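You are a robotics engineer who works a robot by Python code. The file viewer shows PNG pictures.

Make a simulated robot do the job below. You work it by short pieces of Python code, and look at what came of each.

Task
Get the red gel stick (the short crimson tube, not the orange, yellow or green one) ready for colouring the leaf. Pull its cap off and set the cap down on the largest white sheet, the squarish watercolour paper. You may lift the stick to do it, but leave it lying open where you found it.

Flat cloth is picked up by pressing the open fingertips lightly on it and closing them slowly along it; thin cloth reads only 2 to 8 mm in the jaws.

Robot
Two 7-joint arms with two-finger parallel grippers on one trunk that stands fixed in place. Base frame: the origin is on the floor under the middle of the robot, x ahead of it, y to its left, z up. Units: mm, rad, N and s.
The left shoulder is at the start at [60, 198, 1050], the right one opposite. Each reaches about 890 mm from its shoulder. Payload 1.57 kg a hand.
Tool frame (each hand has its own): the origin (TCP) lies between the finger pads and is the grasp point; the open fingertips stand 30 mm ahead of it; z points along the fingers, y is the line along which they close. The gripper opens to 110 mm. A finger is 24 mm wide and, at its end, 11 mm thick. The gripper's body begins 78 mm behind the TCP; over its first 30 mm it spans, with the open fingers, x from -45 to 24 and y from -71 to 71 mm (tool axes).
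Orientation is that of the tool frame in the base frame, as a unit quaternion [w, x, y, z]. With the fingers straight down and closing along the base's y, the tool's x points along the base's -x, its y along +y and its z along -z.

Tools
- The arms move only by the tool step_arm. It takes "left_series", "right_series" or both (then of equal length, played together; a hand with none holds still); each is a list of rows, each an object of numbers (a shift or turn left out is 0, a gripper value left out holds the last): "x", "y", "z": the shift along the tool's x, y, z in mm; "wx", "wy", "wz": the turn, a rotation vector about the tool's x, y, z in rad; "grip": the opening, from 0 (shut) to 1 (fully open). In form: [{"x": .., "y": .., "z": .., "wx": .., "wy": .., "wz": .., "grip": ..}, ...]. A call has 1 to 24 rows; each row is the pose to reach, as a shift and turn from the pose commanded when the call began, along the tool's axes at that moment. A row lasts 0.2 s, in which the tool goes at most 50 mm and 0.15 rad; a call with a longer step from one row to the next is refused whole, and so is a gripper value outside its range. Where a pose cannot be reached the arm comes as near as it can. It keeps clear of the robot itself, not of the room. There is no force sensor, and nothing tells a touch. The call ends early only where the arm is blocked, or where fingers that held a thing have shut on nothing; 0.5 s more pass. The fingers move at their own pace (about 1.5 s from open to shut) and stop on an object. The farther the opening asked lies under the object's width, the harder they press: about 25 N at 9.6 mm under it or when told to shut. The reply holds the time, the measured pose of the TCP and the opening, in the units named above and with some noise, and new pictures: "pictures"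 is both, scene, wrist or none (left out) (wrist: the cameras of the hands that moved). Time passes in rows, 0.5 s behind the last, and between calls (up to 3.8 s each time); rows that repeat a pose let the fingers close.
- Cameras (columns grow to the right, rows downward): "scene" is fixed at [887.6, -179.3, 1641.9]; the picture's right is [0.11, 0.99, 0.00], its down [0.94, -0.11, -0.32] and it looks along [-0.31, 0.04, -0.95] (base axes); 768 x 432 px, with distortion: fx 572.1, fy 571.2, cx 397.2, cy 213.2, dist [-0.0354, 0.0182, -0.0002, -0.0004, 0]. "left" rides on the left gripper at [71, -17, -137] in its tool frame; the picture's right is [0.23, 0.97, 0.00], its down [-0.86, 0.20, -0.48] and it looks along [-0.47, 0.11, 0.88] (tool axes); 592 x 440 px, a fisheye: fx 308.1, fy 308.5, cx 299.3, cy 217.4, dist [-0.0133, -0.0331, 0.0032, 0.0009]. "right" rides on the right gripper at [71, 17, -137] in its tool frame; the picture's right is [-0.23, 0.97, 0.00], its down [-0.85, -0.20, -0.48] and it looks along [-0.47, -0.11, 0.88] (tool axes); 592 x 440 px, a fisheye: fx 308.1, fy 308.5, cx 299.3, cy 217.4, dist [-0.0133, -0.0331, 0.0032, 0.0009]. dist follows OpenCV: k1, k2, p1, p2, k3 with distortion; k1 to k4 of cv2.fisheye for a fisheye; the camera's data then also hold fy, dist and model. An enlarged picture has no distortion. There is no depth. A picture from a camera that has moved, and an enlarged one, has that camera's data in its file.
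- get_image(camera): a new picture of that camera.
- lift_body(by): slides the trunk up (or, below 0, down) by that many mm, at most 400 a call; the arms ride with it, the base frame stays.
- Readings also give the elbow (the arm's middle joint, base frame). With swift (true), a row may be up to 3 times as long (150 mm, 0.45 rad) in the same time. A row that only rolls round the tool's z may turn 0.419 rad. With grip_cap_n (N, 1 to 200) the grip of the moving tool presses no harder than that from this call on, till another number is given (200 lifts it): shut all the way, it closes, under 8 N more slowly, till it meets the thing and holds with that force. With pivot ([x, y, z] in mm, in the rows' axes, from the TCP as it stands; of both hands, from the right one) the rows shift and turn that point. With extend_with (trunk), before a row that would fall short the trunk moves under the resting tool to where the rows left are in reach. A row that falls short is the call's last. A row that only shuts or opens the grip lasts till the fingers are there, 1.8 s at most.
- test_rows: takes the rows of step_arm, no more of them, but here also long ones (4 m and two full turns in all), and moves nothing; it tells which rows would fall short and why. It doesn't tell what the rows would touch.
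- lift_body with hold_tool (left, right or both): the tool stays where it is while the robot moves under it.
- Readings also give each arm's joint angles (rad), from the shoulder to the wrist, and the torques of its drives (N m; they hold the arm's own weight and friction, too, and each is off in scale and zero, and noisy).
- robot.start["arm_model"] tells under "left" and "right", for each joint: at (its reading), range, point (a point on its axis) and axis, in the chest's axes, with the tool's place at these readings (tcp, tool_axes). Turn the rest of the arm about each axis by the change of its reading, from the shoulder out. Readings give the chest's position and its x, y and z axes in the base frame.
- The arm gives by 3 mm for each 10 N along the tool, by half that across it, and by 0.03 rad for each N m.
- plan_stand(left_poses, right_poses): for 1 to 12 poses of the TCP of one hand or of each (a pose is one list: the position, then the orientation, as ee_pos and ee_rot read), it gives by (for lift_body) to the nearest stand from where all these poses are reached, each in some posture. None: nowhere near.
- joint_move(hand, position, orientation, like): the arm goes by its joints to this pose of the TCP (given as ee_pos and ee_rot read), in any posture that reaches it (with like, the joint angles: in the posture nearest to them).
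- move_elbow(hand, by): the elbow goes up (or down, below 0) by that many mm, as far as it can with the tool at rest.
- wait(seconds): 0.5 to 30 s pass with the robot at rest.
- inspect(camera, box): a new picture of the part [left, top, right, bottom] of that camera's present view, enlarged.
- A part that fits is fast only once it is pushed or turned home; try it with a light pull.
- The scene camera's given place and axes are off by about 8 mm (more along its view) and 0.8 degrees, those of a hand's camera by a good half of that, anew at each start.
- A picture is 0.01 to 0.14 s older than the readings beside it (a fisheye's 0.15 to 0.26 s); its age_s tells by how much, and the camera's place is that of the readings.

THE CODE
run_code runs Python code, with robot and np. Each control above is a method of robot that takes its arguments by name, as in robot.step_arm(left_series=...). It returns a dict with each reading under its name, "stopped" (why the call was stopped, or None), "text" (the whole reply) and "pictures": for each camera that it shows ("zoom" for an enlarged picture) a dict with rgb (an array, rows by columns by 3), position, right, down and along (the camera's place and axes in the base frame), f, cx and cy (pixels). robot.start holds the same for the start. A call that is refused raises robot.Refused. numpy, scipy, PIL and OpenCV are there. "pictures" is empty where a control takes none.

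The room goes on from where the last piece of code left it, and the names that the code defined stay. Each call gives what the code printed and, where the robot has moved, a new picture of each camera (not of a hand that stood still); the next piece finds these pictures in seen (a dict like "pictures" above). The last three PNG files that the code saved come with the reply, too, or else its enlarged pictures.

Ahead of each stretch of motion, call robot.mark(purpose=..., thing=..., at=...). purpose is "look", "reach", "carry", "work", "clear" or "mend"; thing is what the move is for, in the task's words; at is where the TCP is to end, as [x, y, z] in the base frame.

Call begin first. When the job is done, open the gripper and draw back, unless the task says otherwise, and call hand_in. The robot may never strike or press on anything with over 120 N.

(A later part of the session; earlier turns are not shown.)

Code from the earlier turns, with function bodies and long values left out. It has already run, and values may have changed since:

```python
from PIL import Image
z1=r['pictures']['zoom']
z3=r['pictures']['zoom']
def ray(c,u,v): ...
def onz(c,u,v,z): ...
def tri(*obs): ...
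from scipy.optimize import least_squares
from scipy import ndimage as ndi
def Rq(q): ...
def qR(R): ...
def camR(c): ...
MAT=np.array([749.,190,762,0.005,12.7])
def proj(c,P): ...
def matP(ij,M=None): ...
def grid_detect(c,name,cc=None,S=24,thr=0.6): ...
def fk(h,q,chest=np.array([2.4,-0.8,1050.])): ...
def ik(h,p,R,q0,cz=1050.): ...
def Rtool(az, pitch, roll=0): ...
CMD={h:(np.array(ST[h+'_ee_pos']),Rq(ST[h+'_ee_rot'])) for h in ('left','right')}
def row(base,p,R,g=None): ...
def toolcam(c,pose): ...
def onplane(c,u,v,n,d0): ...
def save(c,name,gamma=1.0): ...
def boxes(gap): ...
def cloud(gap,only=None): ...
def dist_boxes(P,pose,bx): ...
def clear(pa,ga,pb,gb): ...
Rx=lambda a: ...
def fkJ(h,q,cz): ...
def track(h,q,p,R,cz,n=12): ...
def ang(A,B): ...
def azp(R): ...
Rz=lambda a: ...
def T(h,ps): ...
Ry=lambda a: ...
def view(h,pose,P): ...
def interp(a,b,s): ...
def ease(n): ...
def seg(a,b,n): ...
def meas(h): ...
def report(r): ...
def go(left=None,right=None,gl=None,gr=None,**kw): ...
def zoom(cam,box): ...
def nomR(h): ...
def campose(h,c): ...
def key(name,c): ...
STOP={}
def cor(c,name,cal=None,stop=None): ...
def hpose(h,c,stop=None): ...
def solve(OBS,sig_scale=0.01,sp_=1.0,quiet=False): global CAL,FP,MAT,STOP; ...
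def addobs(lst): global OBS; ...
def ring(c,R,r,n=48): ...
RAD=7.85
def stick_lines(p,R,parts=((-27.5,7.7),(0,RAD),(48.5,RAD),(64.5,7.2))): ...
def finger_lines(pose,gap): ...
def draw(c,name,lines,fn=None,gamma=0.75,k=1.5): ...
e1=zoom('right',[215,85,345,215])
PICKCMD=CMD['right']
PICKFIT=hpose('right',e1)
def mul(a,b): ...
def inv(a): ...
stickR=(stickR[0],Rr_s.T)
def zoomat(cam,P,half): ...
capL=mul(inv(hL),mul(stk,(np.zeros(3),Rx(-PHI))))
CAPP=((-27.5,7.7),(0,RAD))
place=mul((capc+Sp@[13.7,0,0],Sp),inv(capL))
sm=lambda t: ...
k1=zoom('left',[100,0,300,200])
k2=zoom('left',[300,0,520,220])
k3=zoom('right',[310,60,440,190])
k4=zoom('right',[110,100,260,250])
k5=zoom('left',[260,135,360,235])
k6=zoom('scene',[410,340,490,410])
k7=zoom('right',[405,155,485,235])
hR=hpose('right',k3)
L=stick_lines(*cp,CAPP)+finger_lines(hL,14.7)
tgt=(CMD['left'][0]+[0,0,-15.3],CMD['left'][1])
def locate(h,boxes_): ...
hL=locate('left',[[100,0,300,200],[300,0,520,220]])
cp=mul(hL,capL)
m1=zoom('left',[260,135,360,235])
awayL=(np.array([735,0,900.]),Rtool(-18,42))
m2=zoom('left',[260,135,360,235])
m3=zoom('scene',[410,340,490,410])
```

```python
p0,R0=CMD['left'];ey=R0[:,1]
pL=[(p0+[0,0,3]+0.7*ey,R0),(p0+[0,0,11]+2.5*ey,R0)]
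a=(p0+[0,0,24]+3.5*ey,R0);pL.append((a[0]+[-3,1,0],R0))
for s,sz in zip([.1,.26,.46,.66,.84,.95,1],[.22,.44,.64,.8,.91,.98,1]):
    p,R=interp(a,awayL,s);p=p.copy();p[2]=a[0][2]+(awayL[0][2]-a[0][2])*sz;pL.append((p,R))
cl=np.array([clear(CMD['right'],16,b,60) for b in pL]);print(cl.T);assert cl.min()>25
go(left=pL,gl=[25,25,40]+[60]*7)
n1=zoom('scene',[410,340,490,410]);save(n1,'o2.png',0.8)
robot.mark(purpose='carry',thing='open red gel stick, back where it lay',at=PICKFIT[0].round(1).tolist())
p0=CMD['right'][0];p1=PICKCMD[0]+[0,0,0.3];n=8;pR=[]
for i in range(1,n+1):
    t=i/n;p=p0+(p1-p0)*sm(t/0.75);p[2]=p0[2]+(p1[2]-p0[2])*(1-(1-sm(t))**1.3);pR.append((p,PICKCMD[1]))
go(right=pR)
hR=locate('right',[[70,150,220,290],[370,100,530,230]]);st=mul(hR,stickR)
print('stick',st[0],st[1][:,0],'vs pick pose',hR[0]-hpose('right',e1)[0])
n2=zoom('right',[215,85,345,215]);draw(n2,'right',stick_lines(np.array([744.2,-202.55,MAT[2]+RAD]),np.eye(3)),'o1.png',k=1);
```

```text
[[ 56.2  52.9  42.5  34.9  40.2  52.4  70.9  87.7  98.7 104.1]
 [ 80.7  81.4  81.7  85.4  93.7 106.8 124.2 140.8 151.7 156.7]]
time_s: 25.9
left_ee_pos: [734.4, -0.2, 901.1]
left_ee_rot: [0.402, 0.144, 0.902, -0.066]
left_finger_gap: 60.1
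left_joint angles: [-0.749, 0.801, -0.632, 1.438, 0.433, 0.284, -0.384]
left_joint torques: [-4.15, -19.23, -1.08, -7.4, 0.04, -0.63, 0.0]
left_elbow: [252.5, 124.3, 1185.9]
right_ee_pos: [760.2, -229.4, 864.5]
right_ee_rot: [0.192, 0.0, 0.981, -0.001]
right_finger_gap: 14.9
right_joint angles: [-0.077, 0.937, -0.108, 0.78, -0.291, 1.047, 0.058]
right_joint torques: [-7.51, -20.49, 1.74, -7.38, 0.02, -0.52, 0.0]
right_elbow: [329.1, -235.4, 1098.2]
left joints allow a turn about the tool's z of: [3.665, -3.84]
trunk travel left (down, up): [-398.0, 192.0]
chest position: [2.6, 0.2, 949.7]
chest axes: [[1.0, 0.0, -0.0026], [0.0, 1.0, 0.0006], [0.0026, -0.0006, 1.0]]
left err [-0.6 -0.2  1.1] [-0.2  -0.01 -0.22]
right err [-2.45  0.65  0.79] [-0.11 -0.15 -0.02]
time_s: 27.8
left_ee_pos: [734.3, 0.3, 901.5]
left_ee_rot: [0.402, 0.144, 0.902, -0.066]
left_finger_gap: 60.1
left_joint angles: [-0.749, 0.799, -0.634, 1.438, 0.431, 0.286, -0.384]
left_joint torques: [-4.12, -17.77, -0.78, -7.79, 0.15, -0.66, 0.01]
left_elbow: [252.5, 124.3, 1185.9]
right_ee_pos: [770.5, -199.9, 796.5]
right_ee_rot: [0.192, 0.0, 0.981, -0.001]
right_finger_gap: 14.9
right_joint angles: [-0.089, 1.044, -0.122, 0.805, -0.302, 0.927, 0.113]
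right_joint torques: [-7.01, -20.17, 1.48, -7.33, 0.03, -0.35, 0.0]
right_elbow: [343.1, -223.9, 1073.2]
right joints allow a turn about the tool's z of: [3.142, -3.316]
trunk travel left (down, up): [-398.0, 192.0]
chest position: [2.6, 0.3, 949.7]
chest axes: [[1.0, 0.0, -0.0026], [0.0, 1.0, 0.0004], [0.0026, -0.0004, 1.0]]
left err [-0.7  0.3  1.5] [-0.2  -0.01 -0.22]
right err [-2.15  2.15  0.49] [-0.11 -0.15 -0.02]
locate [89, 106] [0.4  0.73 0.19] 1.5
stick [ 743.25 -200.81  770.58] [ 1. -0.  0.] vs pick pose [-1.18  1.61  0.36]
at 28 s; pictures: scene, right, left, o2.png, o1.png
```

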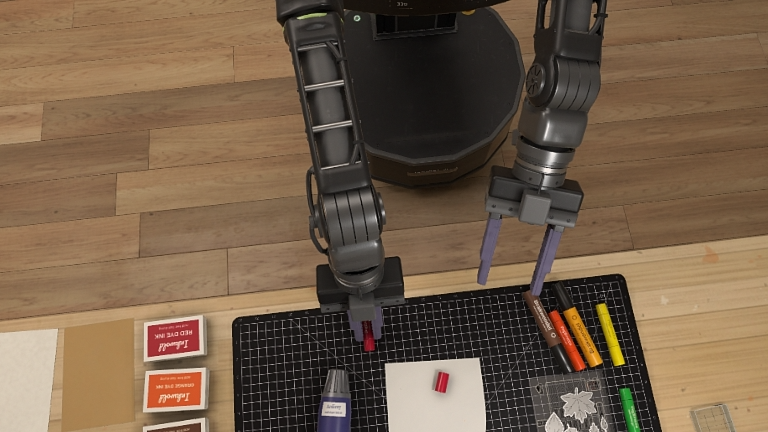

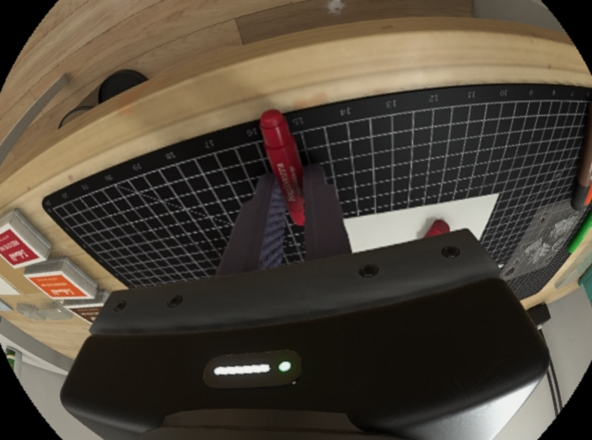

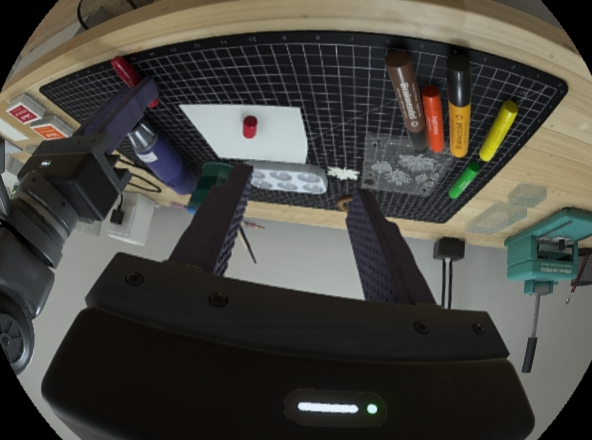

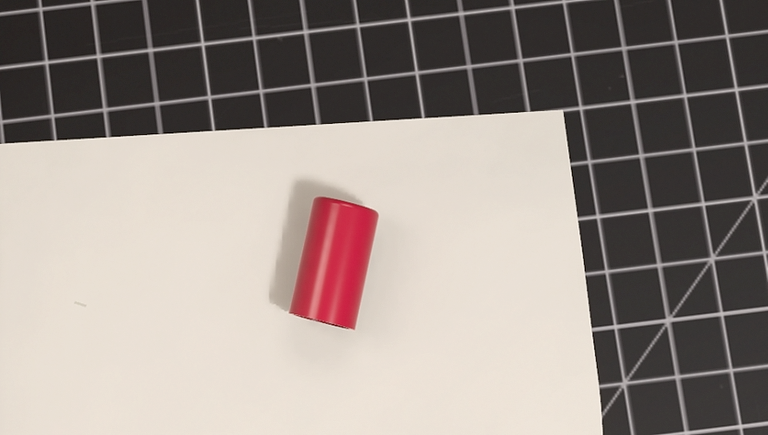

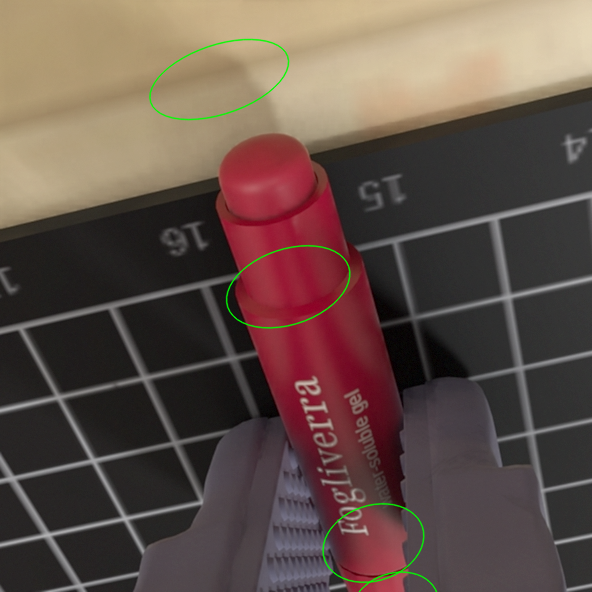

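```python
awayR=(np.array([690,-260,905.]),PICKCMD[1])
robot.mark(purpose='clear',thing='open red gel stick',at=awayR[0].tolist())
go(right=[CMD['right']],gr=27)
p0,R0=CMD['right']
pR=[(p0+[0,0,4],R0),(p0+[-1,0,14],R0)];a=(p0+[-4,0,29],R0);pR.append(a)
for s,sz in zip([.1,.3,.55,.78,.94,1],[.25,.5,.72,.88,.97,1]):
    p,R=interp(a,awayR,s);p=p.copy();p[2]=a[0][2]+(awayR[0][2]-a[0][2])*sz;pR.append((p,R))
go(right=pR,gr=[27,40]+[60]*7)
q1=zoom('scene',[320,275,420,365]);q2=zoom('scene',[210,250,680,432])
s=cor(q2,'scene');rgb=q2['rgb'].astype(int);m=(rgb[...,0]>110)&(rgb[...,1]<60)&(rgb[...,2]<85);m[:,470:]=0
lab,nl=ndi.label(ndi.binary_closing(m,iterations=3))
for i in range(1,nl+1):
    v,u=np.nonzero(lab==i)
    if len(u)>80:print(len(u),onz(s,u.mean(),v.mean(),MAT[2]+RAD))
Image.fromarray(np.hstack([z1['rgb'][:,200:560],q1['rgb'][:,200:560]])).save('o1.png');Image.fromarray(np.vstack([z3['rgb'][140:],q2['rgb'][140:]])).save('o2.png')
```

```text
time_s: 28.5
left_ee_pos: [734.3, 0.3, 901.3]
left_ee_rot: [0.402, 0.144, 0.902, -0.066]
left_finger_gap: 60.1
left_joint angles: [-0.749, 0.799, -0.634, 1.438, 0.431, 0.286, -0.384]
left_joint torques: [-4.19, -18.28, -0.81, -7.62, 0.15, -0.67, 0.02]
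left_elbow: [252.5, 124.3, 1185.9]
right_ee_pos: [770.7, -200.2, 796.4]
right_ee_rot: [0.192, 0.001, 0.981, -0.002]
right_finger_gap: 26.5
right_joint angles: [-0.087, 1.045, -0.122, 0.801, -0.302, 0.929, 0.113]
right_joint torques: [-7.59, -20.82, 1.71, -7.12, 0.01, -0.54, 0.05]
right_elbow: [345.4, -221.9, 1070.0]
right joints allow a turn about the tool's z of: [3.142, -3.316]
trunk travel left (down, up): [-398.0, 192.0]
chest position: [2.6, 0.3, 949.7]
chest axes: [[1.0, 0.0, -0.0026], [0.0, 1.0, 0.0005], [0.0026, -0.0005, 1.0]]
left err [-0.7  0.3  1.3] [-0.2  -0.01 -0.22]
right err [-1.95  1.85  0.39] [-0.2  -0.15 -0.16]
time_s: 30.7
left_ee_pos: [734.3, 0.1, 901.4]
left_ee_rot: [0.402, 0.144, 0.902, -0.066]
left_finger_gap: 60.1
left_joint angles: [-0.749, 0.801, -0.632, 1.436, 0.431, 0.286, -0.384]
left_joint torques: [-4.28, -18.1, -0.89, -7.59, 0.15, -0.69, 0.04]
left_elbow: [252.5, 124.3, 1185.9]
right_ee_pos: [687.8, -260.5, 906.4]
right_ee_rot: [0.192, 0.001, 0.981, -0.001]
right_finger_gap: 59.9
right_joint angles: [-0.096, 0.585, -0.136, 1.227, -0.311, 0.948, 0.063]
right_joint torques: [-6.09, -15.79, 2.38, -7.56, 0.11, -0.45, 0.0]
right_elbow: [259.4, -267.2, 1178.6]
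right joints allow a turn about the tool's z of: [3.491, -3.316]
trunk travel left (down, up): [-398.0, 192.0]
chest position: [2.3, 0.1, 949.7]
chest axes: [[1.0, 0.0, -0.0023], [0.0, 1.0, 0.0007], [0.0023, -0.0007, 1.0]]
left err [-0.7  0.1  1.4] [-0.2  -0.01 -0.22]
right err [-2.2 -0.5  1.4] [-0.09 -0.15 -0.13]
1389 [ 768.59 -201.53  770.78]
511 [ 863.95 -101.26  770.78]
at 31 s; pictures: scene, right, o1.png, o2.png
```

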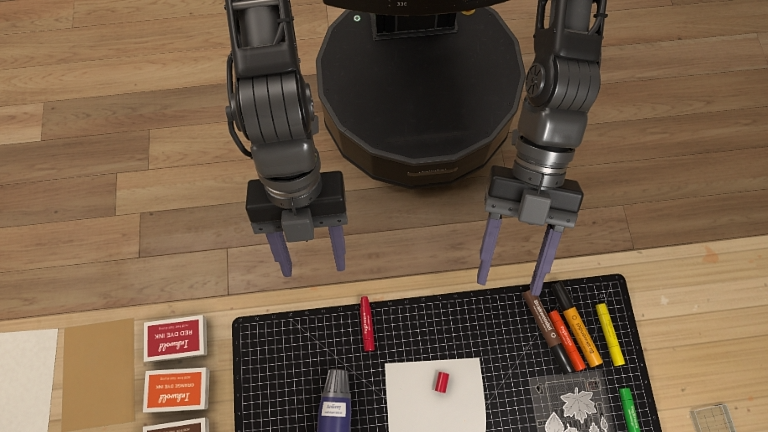

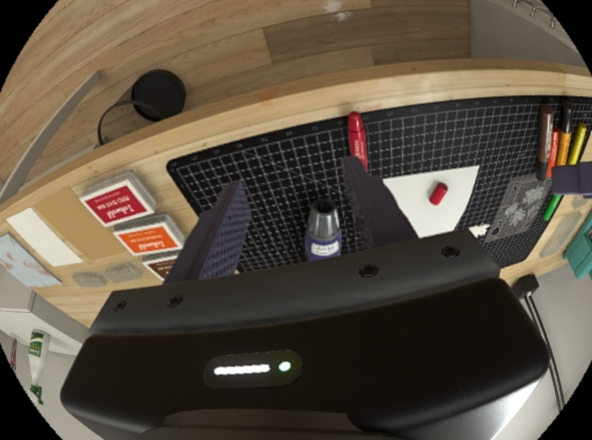

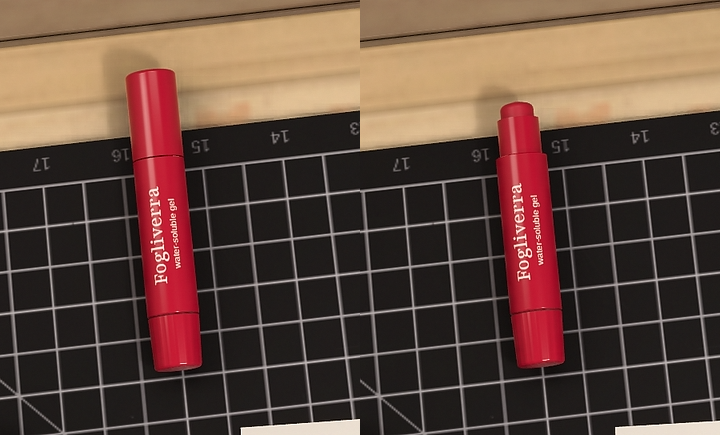

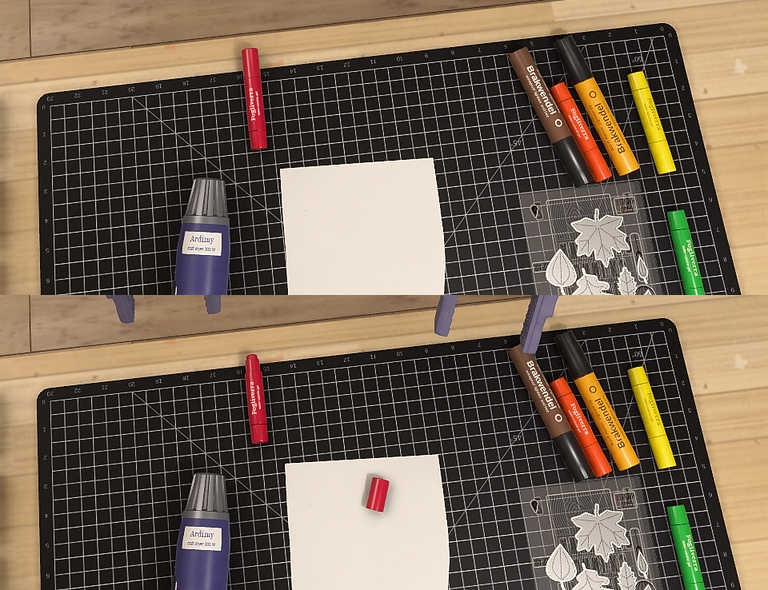

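Request:
hand_in()

```text
Handed in.
```

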